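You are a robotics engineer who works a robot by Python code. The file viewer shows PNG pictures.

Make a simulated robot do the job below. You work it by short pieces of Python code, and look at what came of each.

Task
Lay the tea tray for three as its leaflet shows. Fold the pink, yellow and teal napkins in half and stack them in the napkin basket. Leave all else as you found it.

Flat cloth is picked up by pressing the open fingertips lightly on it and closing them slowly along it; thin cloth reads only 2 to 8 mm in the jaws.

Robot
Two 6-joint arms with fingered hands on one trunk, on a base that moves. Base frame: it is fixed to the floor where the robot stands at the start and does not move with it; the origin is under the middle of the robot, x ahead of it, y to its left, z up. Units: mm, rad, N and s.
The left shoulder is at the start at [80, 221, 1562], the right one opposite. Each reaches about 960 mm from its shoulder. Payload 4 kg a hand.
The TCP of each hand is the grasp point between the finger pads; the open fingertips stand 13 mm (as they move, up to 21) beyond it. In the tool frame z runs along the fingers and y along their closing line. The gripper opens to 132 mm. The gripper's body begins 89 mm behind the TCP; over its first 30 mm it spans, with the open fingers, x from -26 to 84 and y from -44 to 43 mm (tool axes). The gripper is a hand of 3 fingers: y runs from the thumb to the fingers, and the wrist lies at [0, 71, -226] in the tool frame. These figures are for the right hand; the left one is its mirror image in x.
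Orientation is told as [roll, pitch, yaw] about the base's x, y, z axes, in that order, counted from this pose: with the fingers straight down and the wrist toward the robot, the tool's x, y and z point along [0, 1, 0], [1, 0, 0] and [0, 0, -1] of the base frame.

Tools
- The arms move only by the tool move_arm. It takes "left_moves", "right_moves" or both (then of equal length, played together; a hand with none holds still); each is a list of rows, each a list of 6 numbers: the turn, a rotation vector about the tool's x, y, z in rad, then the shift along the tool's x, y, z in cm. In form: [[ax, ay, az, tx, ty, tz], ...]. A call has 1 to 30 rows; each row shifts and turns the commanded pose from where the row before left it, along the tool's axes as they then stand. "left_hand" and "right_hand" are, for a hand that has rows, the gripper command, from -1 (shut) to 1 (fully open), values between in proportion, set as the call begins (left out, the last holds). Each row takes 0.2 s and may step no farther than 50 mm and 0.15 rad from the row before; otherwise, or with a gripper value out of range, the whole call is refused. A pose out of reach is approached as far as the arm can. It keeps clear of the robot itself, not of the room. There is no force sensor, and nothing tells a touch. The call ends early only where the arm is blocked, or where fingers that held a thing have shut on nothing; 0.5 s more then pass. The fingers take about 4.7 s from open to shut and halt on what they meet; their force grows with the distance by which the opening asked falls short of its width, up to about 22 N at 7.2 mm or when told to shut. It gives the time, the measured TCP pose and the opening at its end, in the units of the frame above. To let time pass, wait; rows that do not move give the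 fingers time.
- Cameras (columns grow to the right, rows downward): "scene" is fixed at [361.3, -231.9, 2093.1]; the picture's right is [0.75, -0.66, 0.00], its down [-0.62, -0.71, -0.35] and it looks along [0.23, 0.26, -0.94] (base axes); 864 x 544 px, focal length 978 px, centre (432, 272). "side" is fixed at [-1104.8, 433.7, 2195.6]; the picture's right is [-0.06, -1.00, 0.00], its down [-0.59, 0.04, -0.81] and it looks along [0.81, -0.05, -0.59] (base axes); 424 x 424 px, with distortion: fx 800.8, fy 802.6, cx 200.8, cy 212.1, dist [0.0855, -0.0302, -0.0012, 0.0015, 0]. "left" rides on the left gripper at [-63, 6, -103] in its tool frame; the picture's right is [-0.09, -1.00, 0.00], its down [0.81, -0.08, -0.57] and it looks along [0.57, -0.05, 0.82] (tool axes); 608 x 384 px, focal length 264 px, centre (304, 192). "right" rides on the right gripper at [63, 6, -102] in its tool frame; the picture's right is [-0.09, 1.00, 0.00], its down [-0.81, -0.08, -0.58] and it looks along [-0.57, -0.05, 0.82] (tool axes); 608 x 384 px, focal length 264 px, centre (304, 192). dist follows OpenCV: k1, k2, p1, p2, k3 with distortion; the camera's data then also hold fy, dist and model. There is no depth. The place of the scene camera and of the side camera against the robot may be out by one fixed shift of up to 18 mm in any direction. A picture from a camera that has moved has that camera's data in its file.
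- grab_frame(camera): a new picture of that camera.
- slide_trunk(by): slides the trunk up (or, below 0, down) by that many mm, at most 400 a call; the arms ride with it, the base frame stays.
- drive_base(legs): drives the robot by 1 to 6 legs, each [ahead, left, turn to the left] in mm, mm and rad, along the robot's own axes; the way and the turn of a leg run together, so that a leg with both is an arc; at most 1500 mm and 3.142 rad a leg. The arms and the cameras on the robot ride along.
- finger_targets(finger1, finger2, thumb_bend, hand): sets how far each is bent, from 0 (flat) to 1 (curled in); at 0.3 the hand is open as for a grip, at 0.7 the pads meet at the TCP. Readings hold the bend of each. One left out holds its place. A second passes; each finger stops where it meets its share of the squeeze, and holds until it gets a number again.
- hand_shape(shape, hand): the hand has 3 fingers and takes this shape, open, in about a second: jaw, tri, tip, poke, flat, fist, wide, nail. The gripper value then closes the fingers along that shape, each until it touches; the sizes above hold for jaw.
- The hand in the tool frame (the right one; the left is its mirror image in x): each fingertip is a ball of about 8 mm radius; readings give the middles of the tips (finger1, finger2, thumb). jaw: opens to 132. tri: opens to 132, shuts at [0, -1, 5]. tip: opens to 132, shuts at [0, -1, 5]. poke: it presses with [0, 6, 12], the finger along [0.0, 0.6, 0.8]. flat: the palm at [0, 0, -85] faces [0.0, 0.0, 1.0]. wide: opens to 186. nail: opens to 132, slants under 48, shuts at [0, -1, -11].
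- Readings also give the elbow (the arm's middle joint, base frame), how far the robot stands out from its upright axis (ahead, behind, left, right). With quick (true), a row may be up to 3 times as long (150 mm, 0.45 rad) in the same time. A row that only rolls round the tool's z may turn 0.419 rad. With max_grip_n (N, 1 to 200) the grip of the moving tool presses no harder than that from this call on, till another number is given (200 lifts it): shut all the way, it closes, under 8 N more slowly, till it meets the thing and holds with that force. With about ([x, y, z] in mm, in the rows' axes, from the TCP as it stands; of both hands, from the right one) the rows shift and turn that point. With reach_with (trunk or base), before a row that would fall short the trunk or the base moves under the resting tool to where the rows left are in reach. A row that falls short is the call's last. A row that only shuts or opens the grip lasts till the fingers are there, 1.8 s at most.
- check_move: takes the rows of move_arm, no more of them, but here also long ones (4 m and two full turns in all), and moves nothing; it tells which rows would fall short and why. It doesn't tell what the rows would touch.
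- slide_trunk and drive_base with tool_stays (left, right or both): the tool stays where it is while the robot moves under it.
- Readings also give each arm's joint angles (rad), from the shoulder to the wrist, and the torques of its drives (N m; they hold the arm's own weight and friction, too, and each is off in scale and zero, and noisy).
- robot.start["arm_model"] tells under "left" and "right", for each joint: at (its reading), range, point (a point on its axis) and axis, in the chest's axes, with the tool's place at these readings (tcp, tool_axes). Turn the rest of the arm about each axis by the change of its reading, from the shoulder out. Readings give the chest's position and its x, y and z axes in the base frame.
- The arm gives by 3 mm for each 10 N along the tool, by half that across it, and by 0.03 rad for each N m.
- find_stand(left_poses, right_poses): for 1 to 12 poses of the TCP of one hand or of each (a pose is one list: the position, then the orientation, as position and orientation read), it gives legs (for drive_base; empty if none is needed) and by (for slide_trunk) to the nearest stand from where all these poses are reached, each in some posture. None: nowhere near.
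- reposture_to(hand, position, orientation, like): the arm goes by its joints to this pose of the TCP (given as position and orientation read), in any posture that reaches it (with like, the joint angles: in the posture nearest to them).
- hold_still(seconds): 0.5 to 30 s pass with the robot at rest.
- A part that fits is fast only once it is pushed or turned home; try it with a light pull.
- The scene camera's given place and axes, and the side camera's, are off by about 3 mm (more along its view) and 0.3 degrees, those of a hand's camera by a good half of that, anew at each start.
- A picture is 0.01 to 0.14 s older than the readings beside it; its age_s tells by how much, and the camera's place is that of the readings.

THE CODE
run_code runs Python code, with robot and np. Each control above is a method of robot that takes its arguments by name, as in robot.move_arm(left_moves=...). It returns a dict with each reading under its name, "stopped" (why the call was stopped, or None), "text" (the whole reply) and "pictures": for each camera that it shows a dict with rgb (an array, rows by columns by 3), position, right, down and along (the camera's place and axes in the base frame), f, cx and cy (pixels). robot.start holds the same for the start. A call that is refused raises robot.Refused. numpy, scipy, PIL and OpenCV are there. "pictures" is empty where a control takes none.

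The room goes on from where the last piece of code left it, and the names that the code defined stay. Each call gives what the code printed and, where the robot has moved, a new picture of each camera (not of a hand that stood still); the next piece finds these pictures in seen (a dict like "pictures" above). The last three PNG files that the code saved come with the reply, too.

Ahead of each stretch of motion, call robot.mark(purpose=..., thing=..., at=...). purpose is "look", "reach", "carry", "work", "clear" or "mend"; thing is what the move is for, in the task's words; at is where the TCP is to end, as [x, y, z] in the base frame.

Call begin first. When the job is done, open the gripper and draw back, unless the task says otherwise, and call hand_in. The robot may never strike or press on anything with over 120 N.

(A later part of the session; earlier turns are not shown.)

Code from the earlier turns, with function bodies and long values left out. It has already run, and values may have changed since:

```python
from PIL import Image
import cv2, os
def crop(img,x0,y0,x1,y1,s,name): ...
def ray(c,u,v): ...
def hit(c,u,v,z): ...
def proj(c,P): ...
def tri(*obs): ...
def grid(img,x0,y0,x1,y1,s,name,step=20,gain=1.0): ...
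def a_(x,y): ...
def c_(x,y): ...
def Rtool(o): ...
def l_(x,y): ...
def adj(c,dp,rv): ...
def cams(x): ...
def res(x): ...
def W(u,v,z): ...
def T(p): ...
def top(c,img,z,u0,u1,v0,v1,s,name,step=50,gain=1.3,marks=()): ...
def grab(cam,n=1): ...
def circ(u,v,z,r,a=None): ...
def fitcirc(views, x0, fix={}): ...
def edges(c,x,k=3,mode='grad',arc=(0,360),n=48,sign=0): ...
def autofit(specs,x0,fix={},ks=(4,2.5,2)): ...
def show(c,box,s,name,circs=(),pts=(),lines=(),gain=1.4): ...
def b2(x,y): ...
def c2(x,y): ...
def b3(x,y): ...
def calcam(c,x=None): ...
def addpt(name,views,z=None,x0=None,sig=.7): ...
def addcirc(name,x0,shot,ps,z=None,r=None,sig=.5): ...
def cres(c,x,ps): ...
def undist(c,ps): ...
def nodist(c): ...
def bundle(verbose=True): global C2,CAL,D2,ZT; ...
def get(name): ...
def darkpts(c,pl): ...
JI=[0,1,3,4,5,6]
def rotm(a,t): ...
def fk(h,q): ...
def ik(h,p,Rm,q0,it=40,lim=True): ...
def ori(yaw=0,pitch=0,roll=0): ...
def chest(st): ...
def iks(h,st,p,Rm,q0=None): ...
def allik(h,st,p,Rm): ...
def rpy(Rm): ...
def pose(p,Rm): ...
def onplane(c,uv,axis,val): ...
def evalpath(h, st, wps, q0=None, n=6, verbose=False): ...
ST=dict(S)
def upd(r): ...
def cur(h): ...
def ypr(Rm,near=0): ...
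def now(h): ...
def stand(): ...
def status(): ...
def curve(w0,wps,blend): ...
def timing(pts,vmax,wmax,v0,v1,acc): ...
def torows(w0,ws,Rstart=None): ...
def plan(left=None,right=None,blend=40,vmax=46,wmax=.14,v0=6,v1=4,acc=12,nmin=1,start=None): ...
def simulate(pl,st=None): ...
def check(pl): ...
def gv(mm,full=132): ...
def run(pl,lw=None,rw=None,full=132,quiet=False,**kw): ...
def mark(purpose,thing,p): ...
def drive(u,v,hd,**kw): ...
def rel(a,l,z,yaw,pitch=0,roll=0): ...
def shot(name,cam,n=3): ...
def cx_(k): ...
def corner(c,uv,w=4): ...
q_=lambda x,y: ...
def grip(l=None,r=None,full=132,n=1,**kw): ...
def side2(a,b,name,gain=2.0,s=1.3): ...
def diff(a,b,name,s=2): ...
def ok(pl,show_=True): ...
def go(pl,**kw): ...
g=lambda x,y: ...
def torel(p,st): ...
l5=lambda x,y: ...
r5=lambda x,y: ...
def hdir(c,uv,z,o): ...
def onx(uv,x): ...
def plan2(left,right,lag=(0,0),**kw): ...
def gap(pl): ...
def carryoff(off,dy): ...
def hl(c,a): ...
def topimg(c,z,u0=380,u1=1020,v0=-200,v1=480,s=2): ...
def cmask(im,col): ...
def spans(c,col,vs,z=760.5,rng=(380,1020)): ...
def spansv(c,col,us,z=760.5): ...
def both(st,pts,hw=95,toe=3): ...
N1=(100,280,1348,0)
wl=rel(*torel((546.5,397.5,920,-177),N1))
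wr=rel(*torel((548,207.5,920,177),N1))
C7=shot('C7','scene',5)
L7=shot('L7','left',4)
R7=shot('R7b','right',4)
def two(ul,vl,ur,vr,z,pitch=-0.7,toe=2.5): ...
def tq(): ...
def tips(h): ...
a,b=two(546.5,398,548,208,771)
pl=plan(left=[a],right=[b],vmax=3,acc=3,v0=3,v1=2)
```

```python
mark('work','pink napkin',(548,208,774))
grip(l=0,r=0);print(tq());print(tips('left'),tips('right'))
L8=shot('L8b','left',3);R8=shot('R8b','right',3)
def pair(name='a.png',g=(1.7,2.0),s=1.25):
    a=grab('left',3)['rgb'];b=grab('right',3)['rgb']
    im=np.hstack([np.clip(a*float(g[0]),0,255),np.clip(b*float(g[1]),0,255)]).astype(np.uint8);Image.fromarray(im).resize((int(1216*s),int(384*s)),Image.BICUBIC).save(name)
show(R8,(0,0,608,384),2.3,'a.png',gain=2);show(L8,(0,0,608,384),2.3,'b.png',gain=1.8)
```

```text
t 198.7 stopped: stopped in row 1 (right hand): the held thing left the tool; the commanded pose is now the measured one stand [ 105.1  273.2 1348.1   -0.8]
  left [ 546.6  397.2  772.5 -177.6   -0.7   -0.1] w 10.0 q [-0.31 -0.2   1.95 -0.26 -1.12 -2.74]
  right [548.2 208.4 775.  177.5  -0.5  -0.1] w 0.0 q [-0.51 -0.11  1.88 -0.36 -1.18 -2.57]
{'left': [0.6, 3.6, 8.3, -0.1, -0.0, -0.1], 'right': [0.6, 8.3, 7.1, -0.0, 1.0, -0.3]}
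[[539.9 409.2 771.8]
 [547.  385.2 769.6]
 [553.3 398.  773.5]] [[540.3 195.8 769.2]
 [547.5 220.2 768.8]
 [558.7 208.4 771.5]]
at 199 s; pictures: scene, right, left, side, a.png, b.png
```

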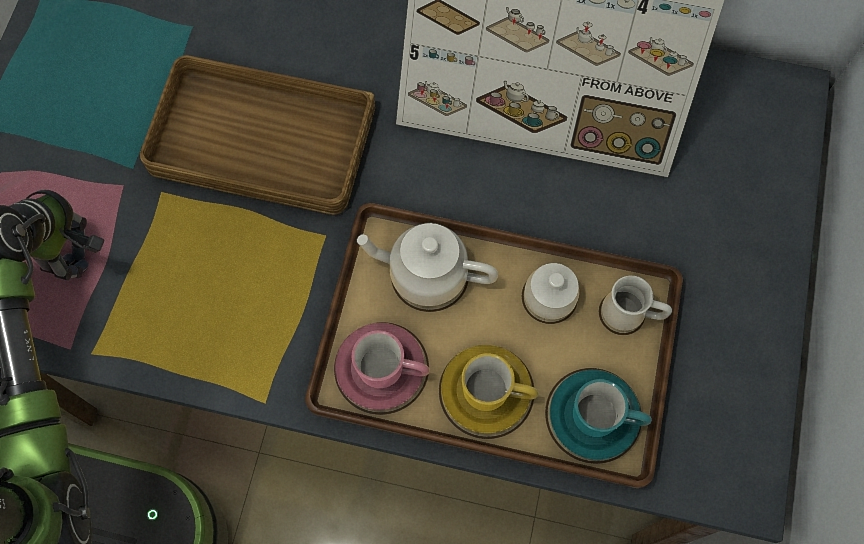

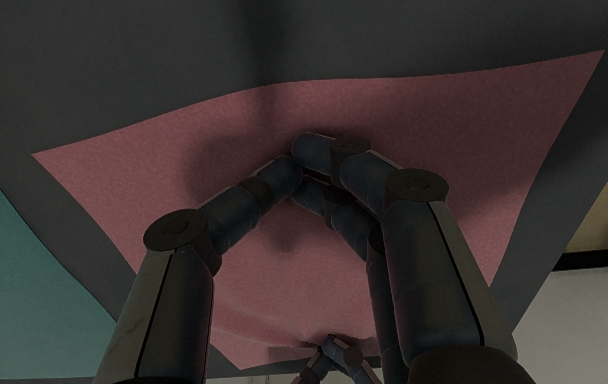

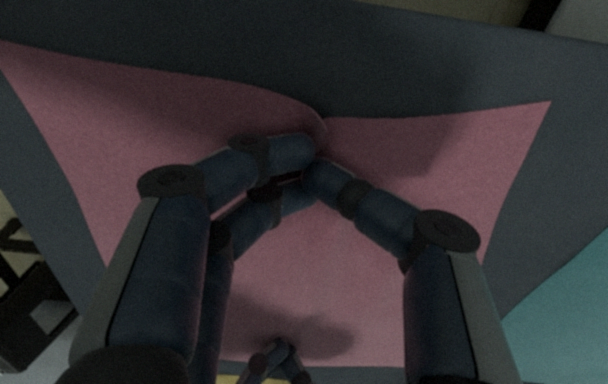

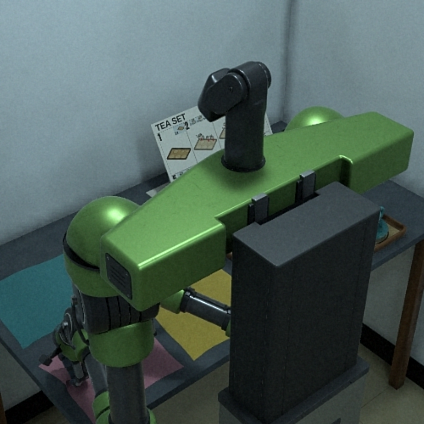

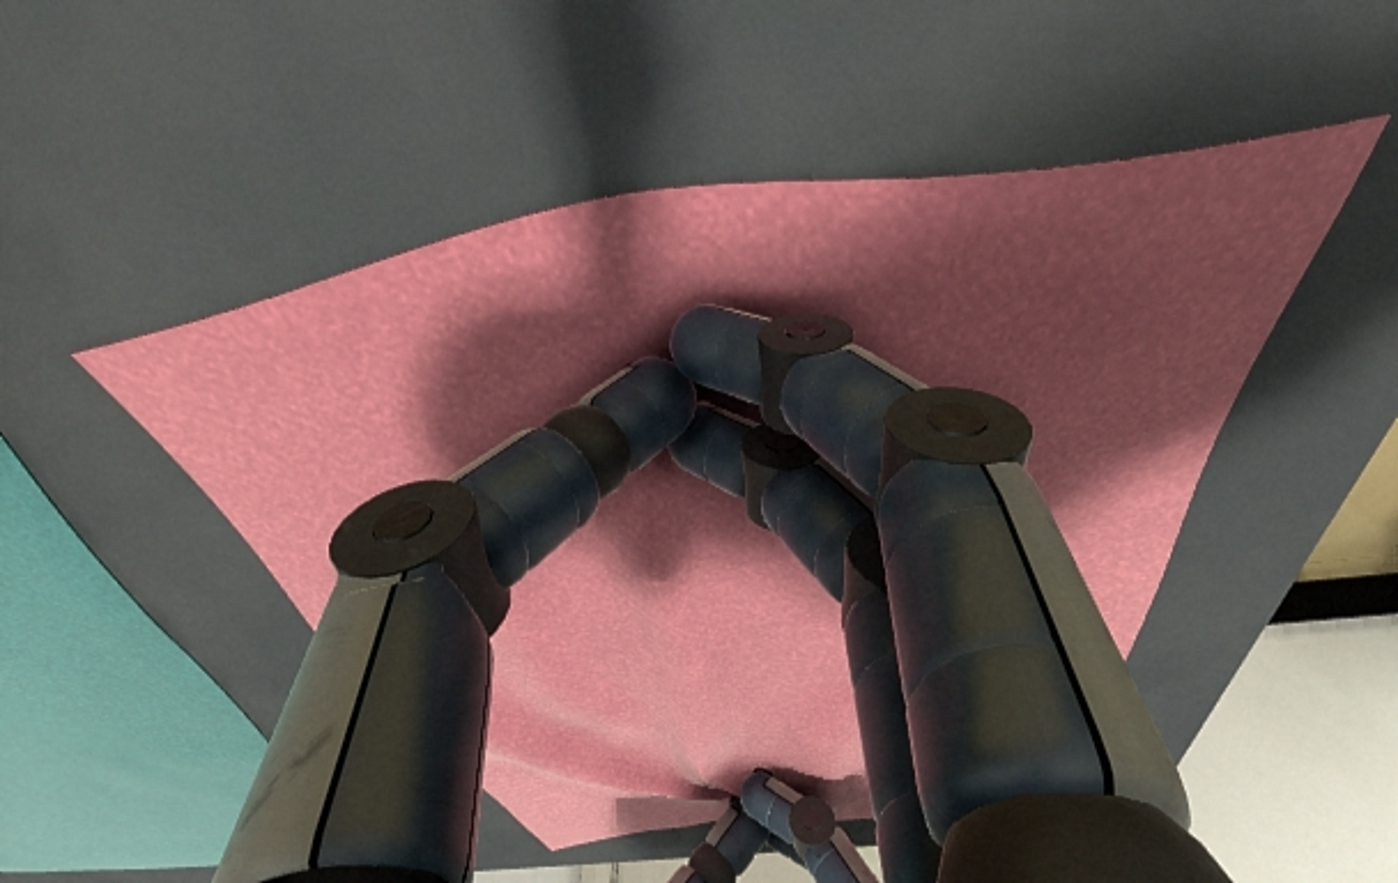

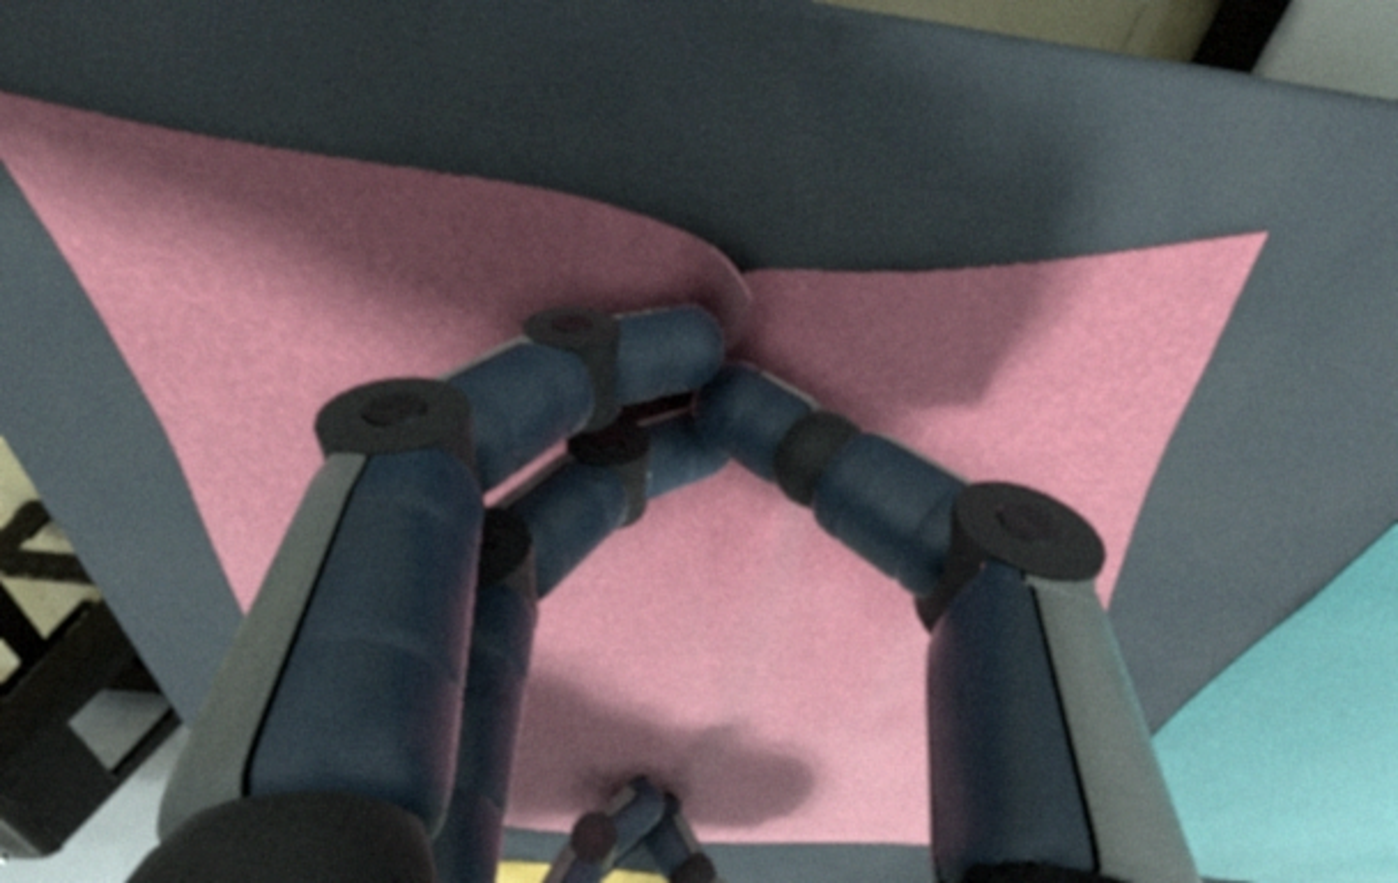

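```python
C8=shot('C8','scene',4);D8=shot('D8b','side',6)
def tops(cs,z,box,s,name,cols=2):
    ims=[]
    for c,g_ in cs:
        top(c,c['rgb'],z,*box,s,'_t.png',gain=g_);ims.append(np.array(Image.open('_t.png')))
    os.remove('_t.png')
    while len(ims)%cols: ims.append(ims[0]*0)
    Image.fromarray(np.vstack([np.hstack(ims[i:i+cols]) for i in range(0,len(ims),cols)])).save(name)
tops([(L8,1.7),(R8,2),(C8,1.4),(D8,1.6)],760.5,(380,720,140,470),2,'a.png')
grid(R8['rgb'],200,270,420,384,6,'b.png',gain=1.7);grid(L8['rgb'],220,70,420,230,6,'c.png',gain=2.3)
print(ST['text'])
```

```text
time: 198.7
left_position: [208.7, 642.6, 772.5]
left_orientation: [0.002, -0.012, -2.471]
left_gripper_width: 10.0
left_shape: jaw
left_bend: [0.72, 0.74, 0.67]
left_fingertips: [[-12.3, 6.1, 0.7], [12.0, 0.0, 2.9], [-0.5, -6.8, -1.1]]
left_joint angles: [-0.312, -0.195, 0.0, 1.953, -0.255, -1.117, -2.738]
left_joint torques: [0.57, 3.55, 0.37, 8.26, -0.12, -0.04, -0.12]
left_elbow: [-173.0, 497.0, 973.0]
right_position: [321.0, 490.8, 775.0]
right_orientation: [0.002, -0.009, -2.557]
right_gripper_width: 0.0
right_shape: jaw
right_bend: [0.7, 0.72, 0.69]
right_fingertips: [[12.9, 7.3, 5.9], [-11.8, 1.1, 6.2], [-0.5, -10.5, 3.4]]
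right_joint angles: [-0.508, -0.112, 0.0, 1.881, -0.363, -1.178, -2.566]
right_joint torques: [0.58, 8.31, 0.67, 7.13, -0.02, 0.99, -0.31]
right_elbow: [115.0, 144.0, 971.0]
left joints allow a turn about the tool's z of: [0.175, -1.571]
right joints allow a turn about the tool's z of: [1.396, -0.349]
trunk travel left (down, up): [-601.0, 239.0]
robot x, y, heading: [-75.6, 282.8, 0.614]
stands out: [500.0, 290.0, 310.0, 320.0]
chest position: [-75.7, 282.2, 1348.1]
chest axes: [[0.8161, 0.5779, -0.0006], [-0.5779, 0.8161, -0.0001], [0.0005, 0.0004, 1.0]]
stopped in row 1 (right hand): the held thing left the tool; the commanded pose is now the measured one
at 199 s; pictures: a.png, b.png, c.png
```

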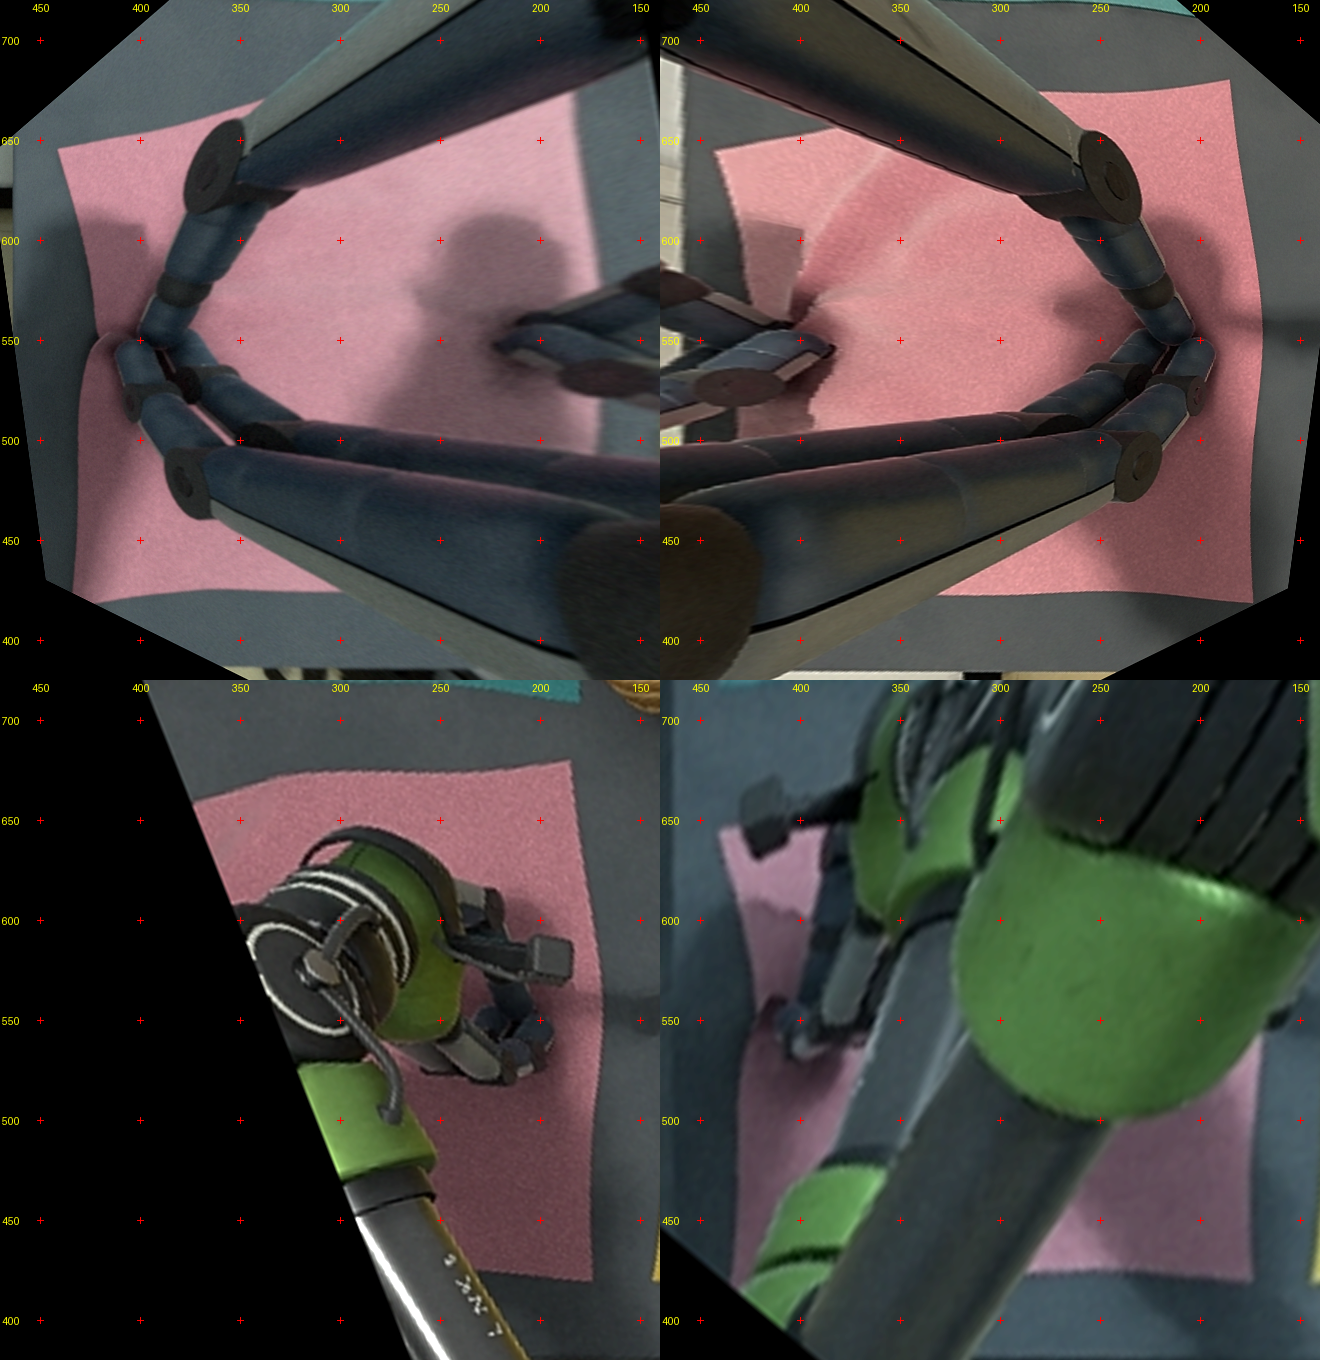

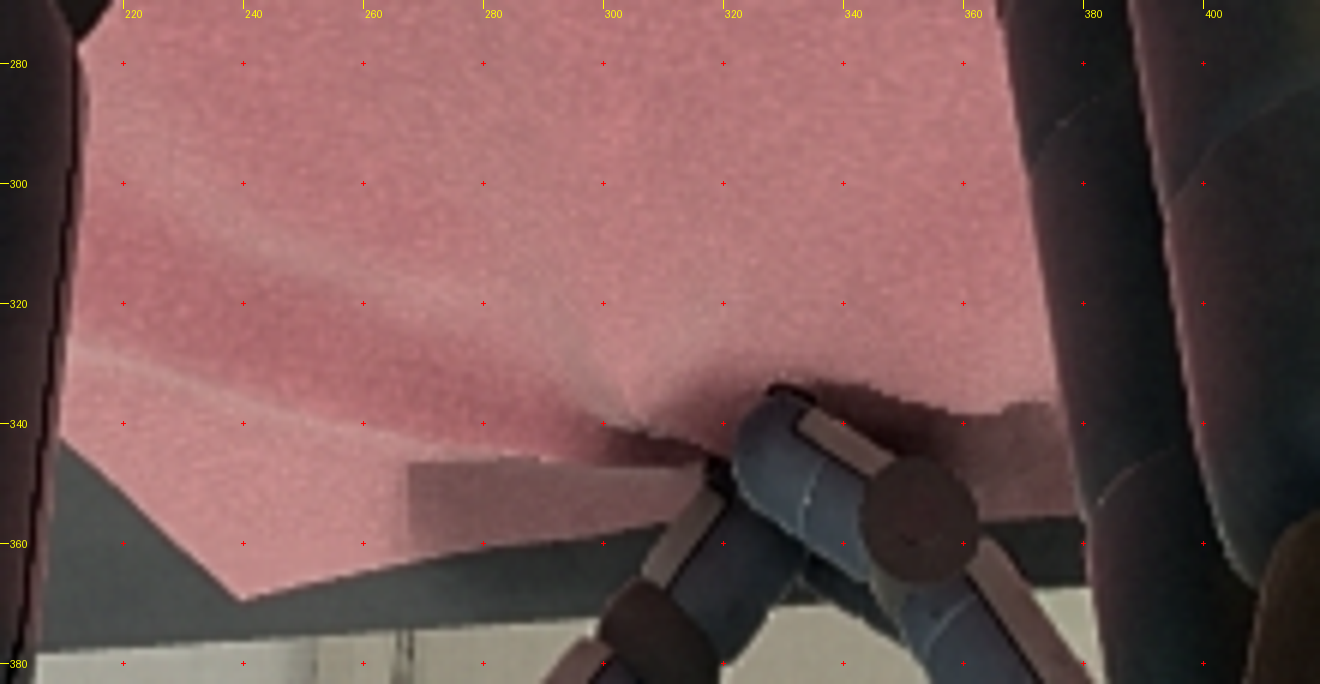

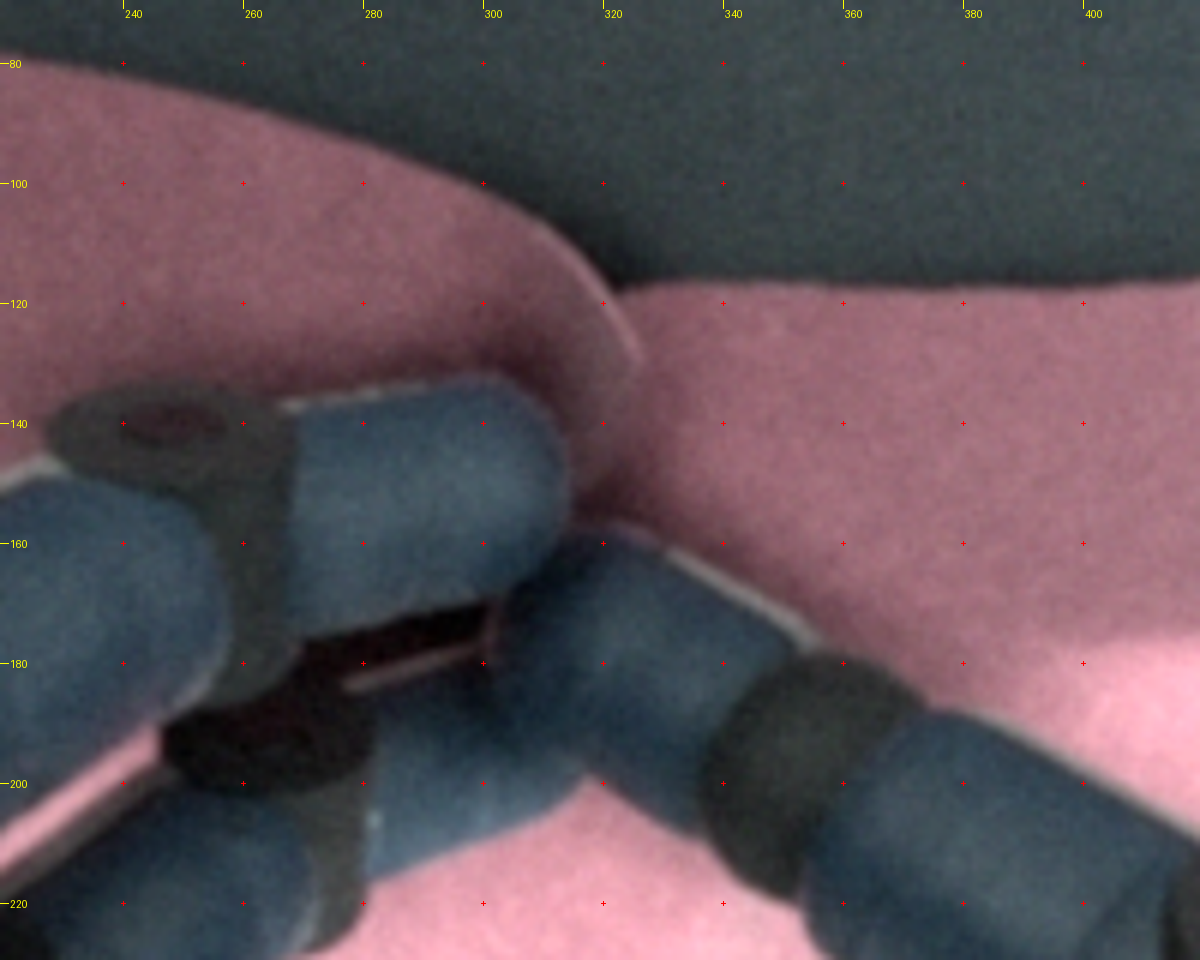

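```python
mark('mend','pink napkin',(548,208,775))
x=upd(robot.move_arm(left_moves=[[0]*6]*13,right_moves=[[0]*6]*13,left_hand=gv(86),right_hand=gv(86)));status();print(tq());print(tips('left'),tips('right'))
L9=shot('L9b','left',3);R9=shot('R9b','right',3);C9=shot('C9','scene',3)
tops([(L9,1.7),(R9,2)],760.5,(380,720,140,470),2,'a.png')
```

```text
t 203.0 stopped: None stand [ 105.1  273.2 1348.1   -0.8]
  left [ 544.6  397.5  774.4 -177.5   -1.     0.1] w 45.1 q [-0.31 -0.2   1.96 -0.26 -1.13 -2.74]
  right [547.7 208.4 774.1 177.5  -0.7  -0.1] w 65.9 q [-0.51 -0.11  1.88 -0.36 -1.18 -2.57]
{'left': [0.2, 4.4, 6.9, -0.2, 1.0, 0.0], 'right': [0.5, 8.0, 8.6, -0.2, 0.9, -0.3]}
[[508.8 407.6 770. ]
 [513.9 383.5 769.6]
 [568.9 399.1 770.7]] [[503.8 198.4 770. ]
 [506.3 222.4 769.2]
 [587.9 206.9 769.3]]
at 203 s; pictures: scene, right, left, side, a.png
```

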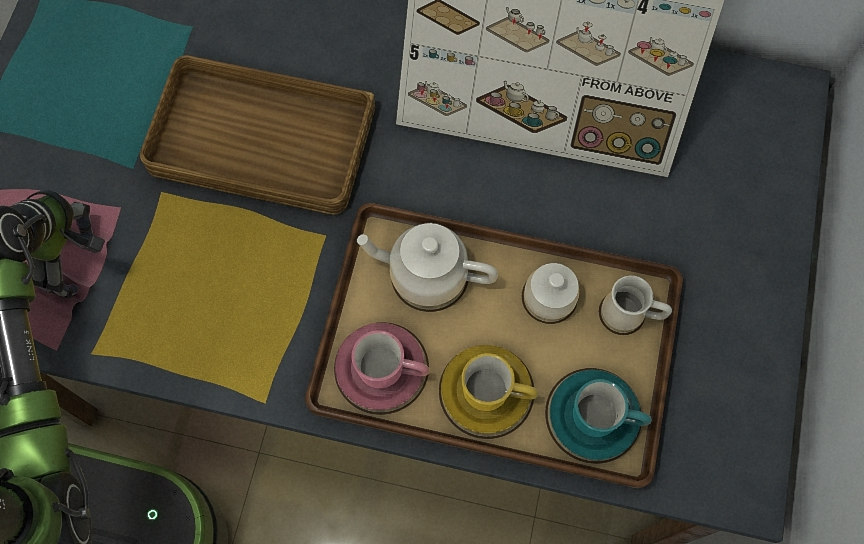

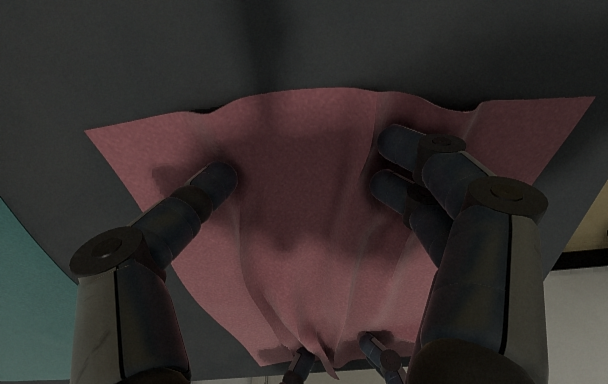

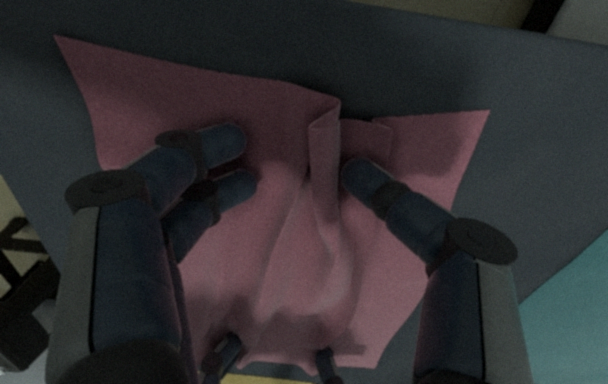

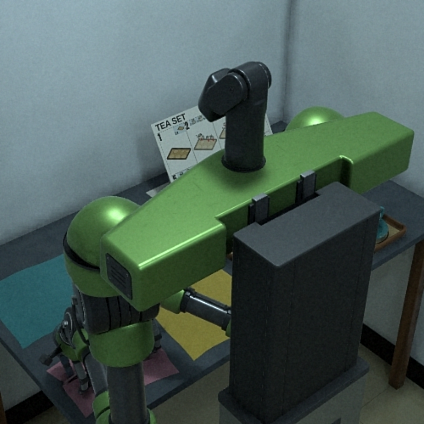

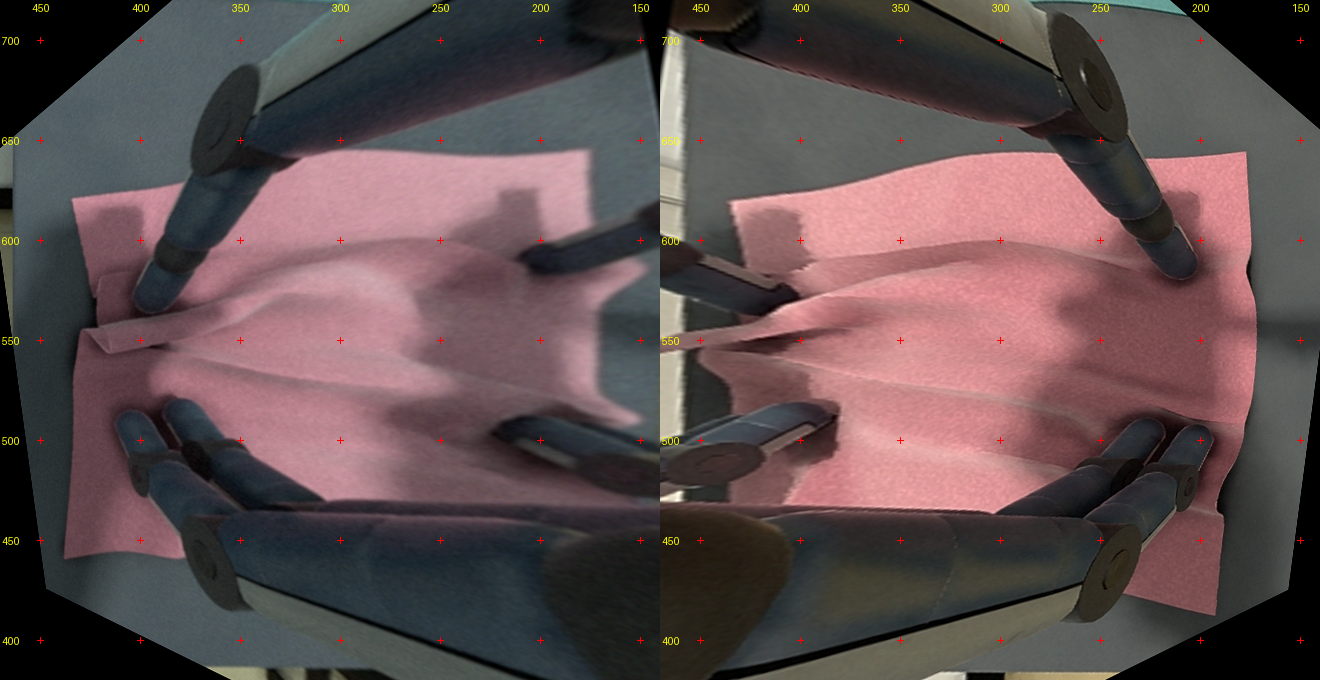

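```python
r=robot.grab_frame(camera='left');print(r['text'])
print(x['text'])
show(R9,(60,60,608,384),2.6,'a.png',gain=2.2);show(L9,(30,20,560,384),2.6,'b.png',gain=2.0);show(C9,(0,150,160,370),5,'c.png',gain=1.6)
```

```text
taken
time: 203.0
left_position: [207.0, 641.7, 774.4]
left_orientation: [-0.002, -0.017, -2.47]
left_gripper_width: 45.1
left_shape: jaw
left_bend: [0.53, 0.56, 0.59]
left_fingertips: [[-11.7, 35.3, 5.0], [12.6, 31.2, 5.3], [-0.6, -24.4, 3.3]]
left_joint angles: [-0.312, -0.195, 0.0, 1.958, -0.255, -1.129, -2.74]
left_joint torques: [0.24, 4.44, -0.1, 6.92, -0.21, 1.0, 0.04]
left_elbow: [-173.0, 497.0, 973.0]
right_position: [320.6, 490.5, 774.1]
right_orientation: [0.002, -0.012, -2.557]
right_gripper_width: 65.9
right_shape: jaw
right_bend: [0.48, 0.49, 0.52]
right_fingertips: [[11.9, 43.3, 4.6], [-12.2, 41.9, 5.4], [-0.3, -40.3, 4.3]]
right_joint angles: [-0.506, -0.11, 0.0, 1.878, -0.36, -1.178, -2.569]
right_joint torques: [0.52, 7.98, 0.59, 8.59, -0.16, 0.88, -0.29]
right_elbow: [115.0, 144.0, 971.0]
left joints allow a turn about the tool's z of: [0.175, -1.571]
right joints allow a turn about the tool's z of: [1.396, -0.349]
trunk travel left (down, up): [-601.0, 239.0]
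robot x, y, heading: [-75.6, 282.8, 0.614]
stands out: [520.0, 290.0, 310.0, 320.0]
chest position: [-76.4, 281.6, 1348.1]
chest axes: [[0.8161, 0.578, 0.0001], [-0.578, 0.8161, 0.0], [-0.0001, -0.0001, 1.0]]
at 203 s; pictures: a.png, b.png, c.png
```

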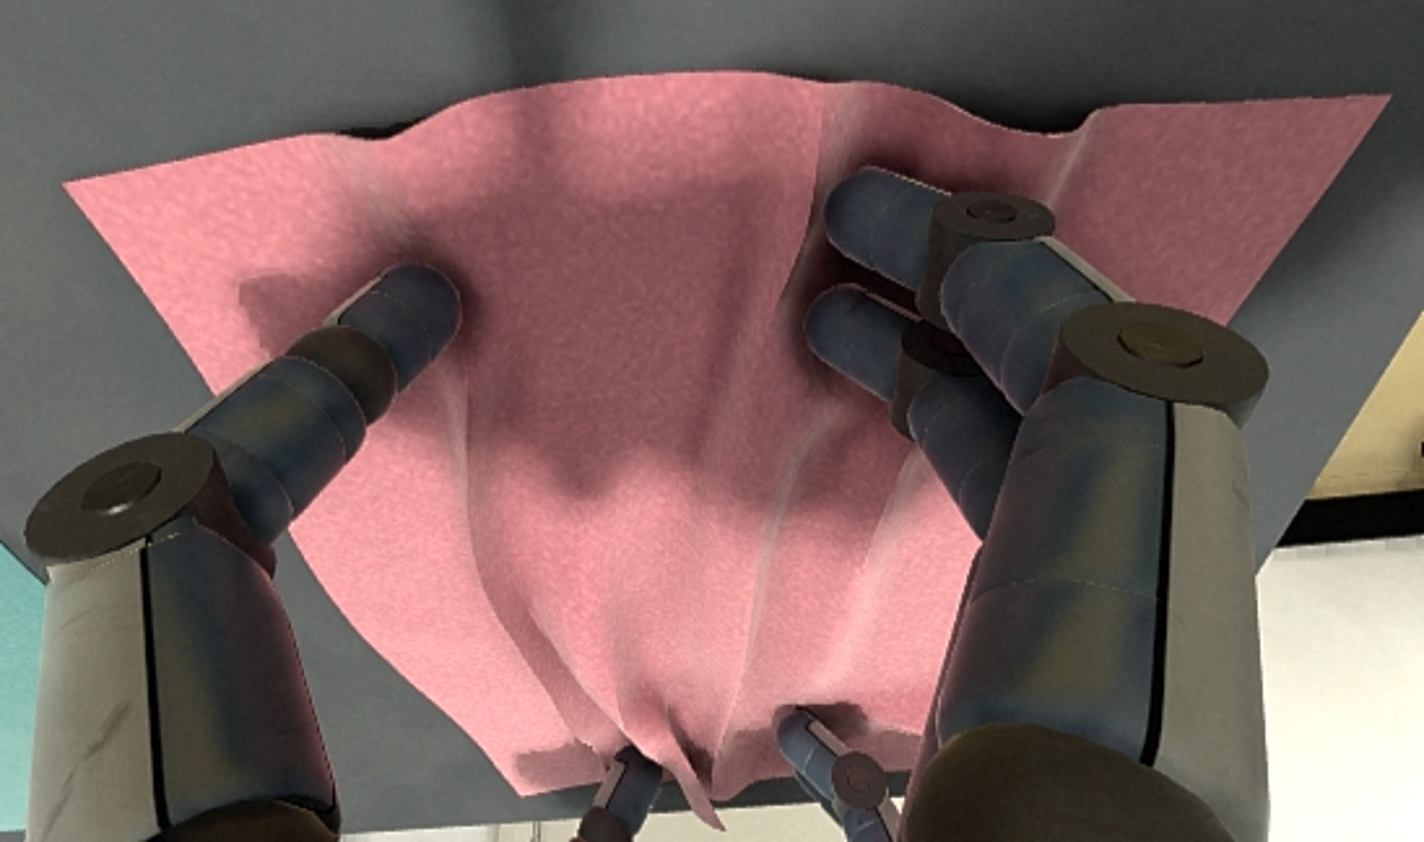

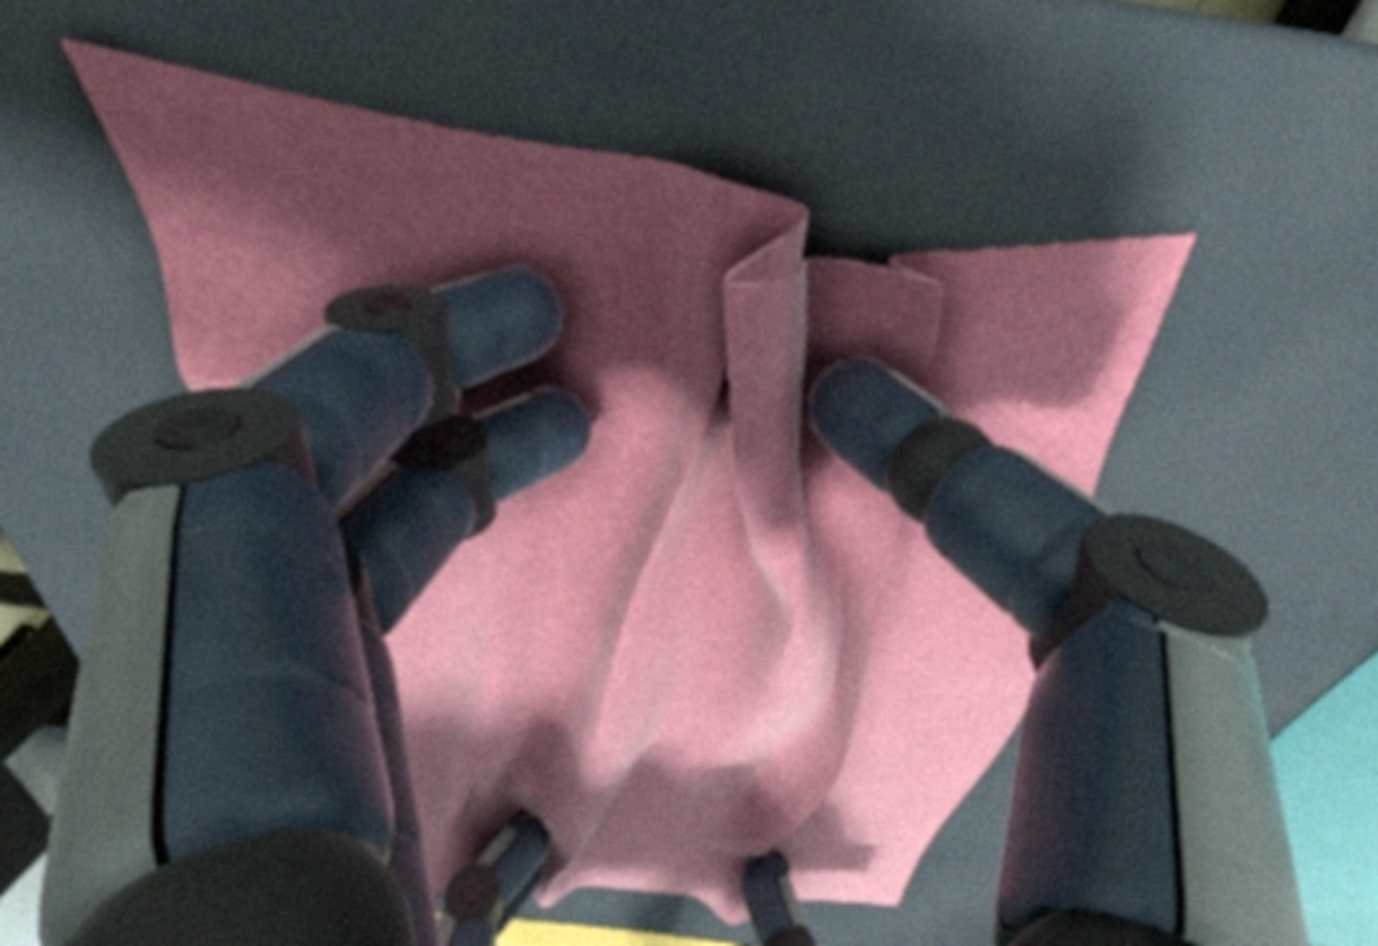

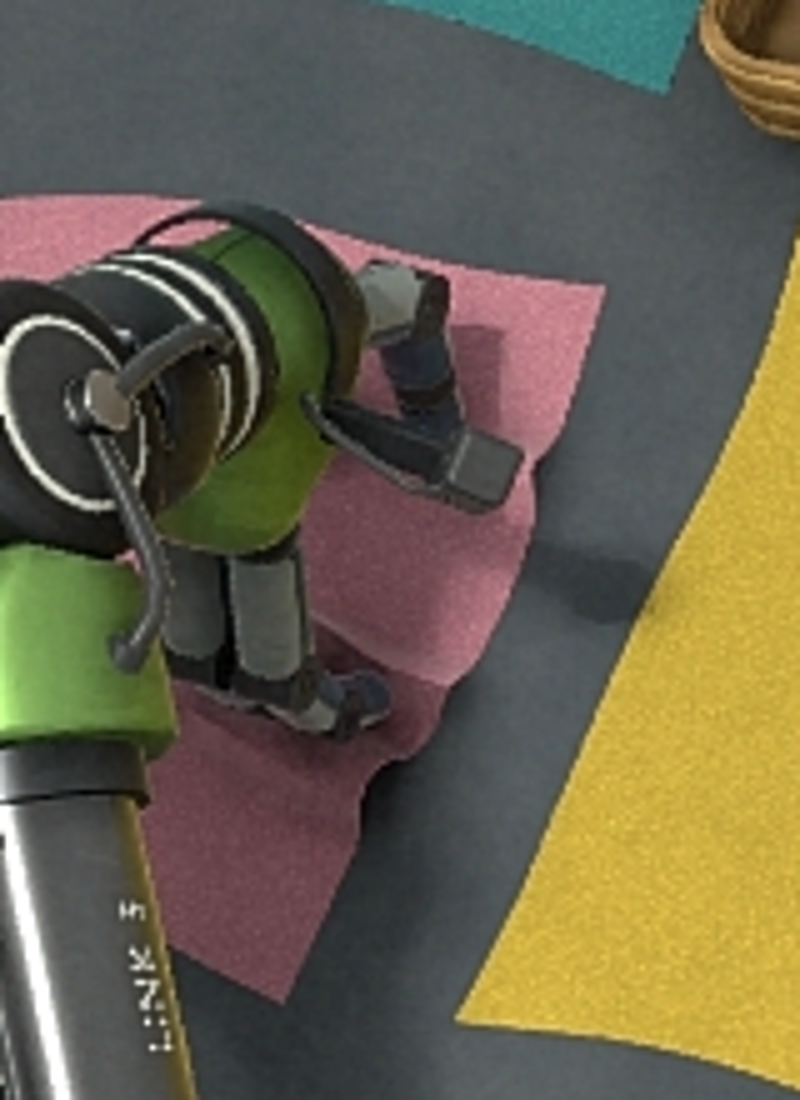

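```python
mark('mend','pink napkin',(548,208,825))
a,b=two(545,397.5,548,208,825)
pl=plan(left=[a],right=[b],vmax=16,acc=5,v0=3,v1=4);go(pl,lw=46,rw=66)
L10=shot('L10','left',4);R10=shot('R10b','right',4);C10=shot('C10','scene',4)
tops([(L10,1.7),(R10,2)],760.5,(380,720,140,470),2,'a.png')
show(R10,(60,20,560,340),2.8,'b.png',gain=2.2);show(L10,(60,0,560,340),2.8,'c.png',gain=2.0)
```

```text
t 204.7 stopped: None stand [ 105.1  273.2 1348.    -0.8]
  left [ 546.   397.6  822.  -177.6   -0.8   -0.1] w 46.2 q [-0.31 -0.18  2.08 -0.24 -1.26 -2.78]
  right [548.8 207.8 823.9 177.5  -0.6  -0.1] w 65.9 q [-0.51 -0.09  2.01 -0.34 -1.31 -2.62]
at 205 s; pictures: scene, right, left, side, a.png, b.png, c.png
```

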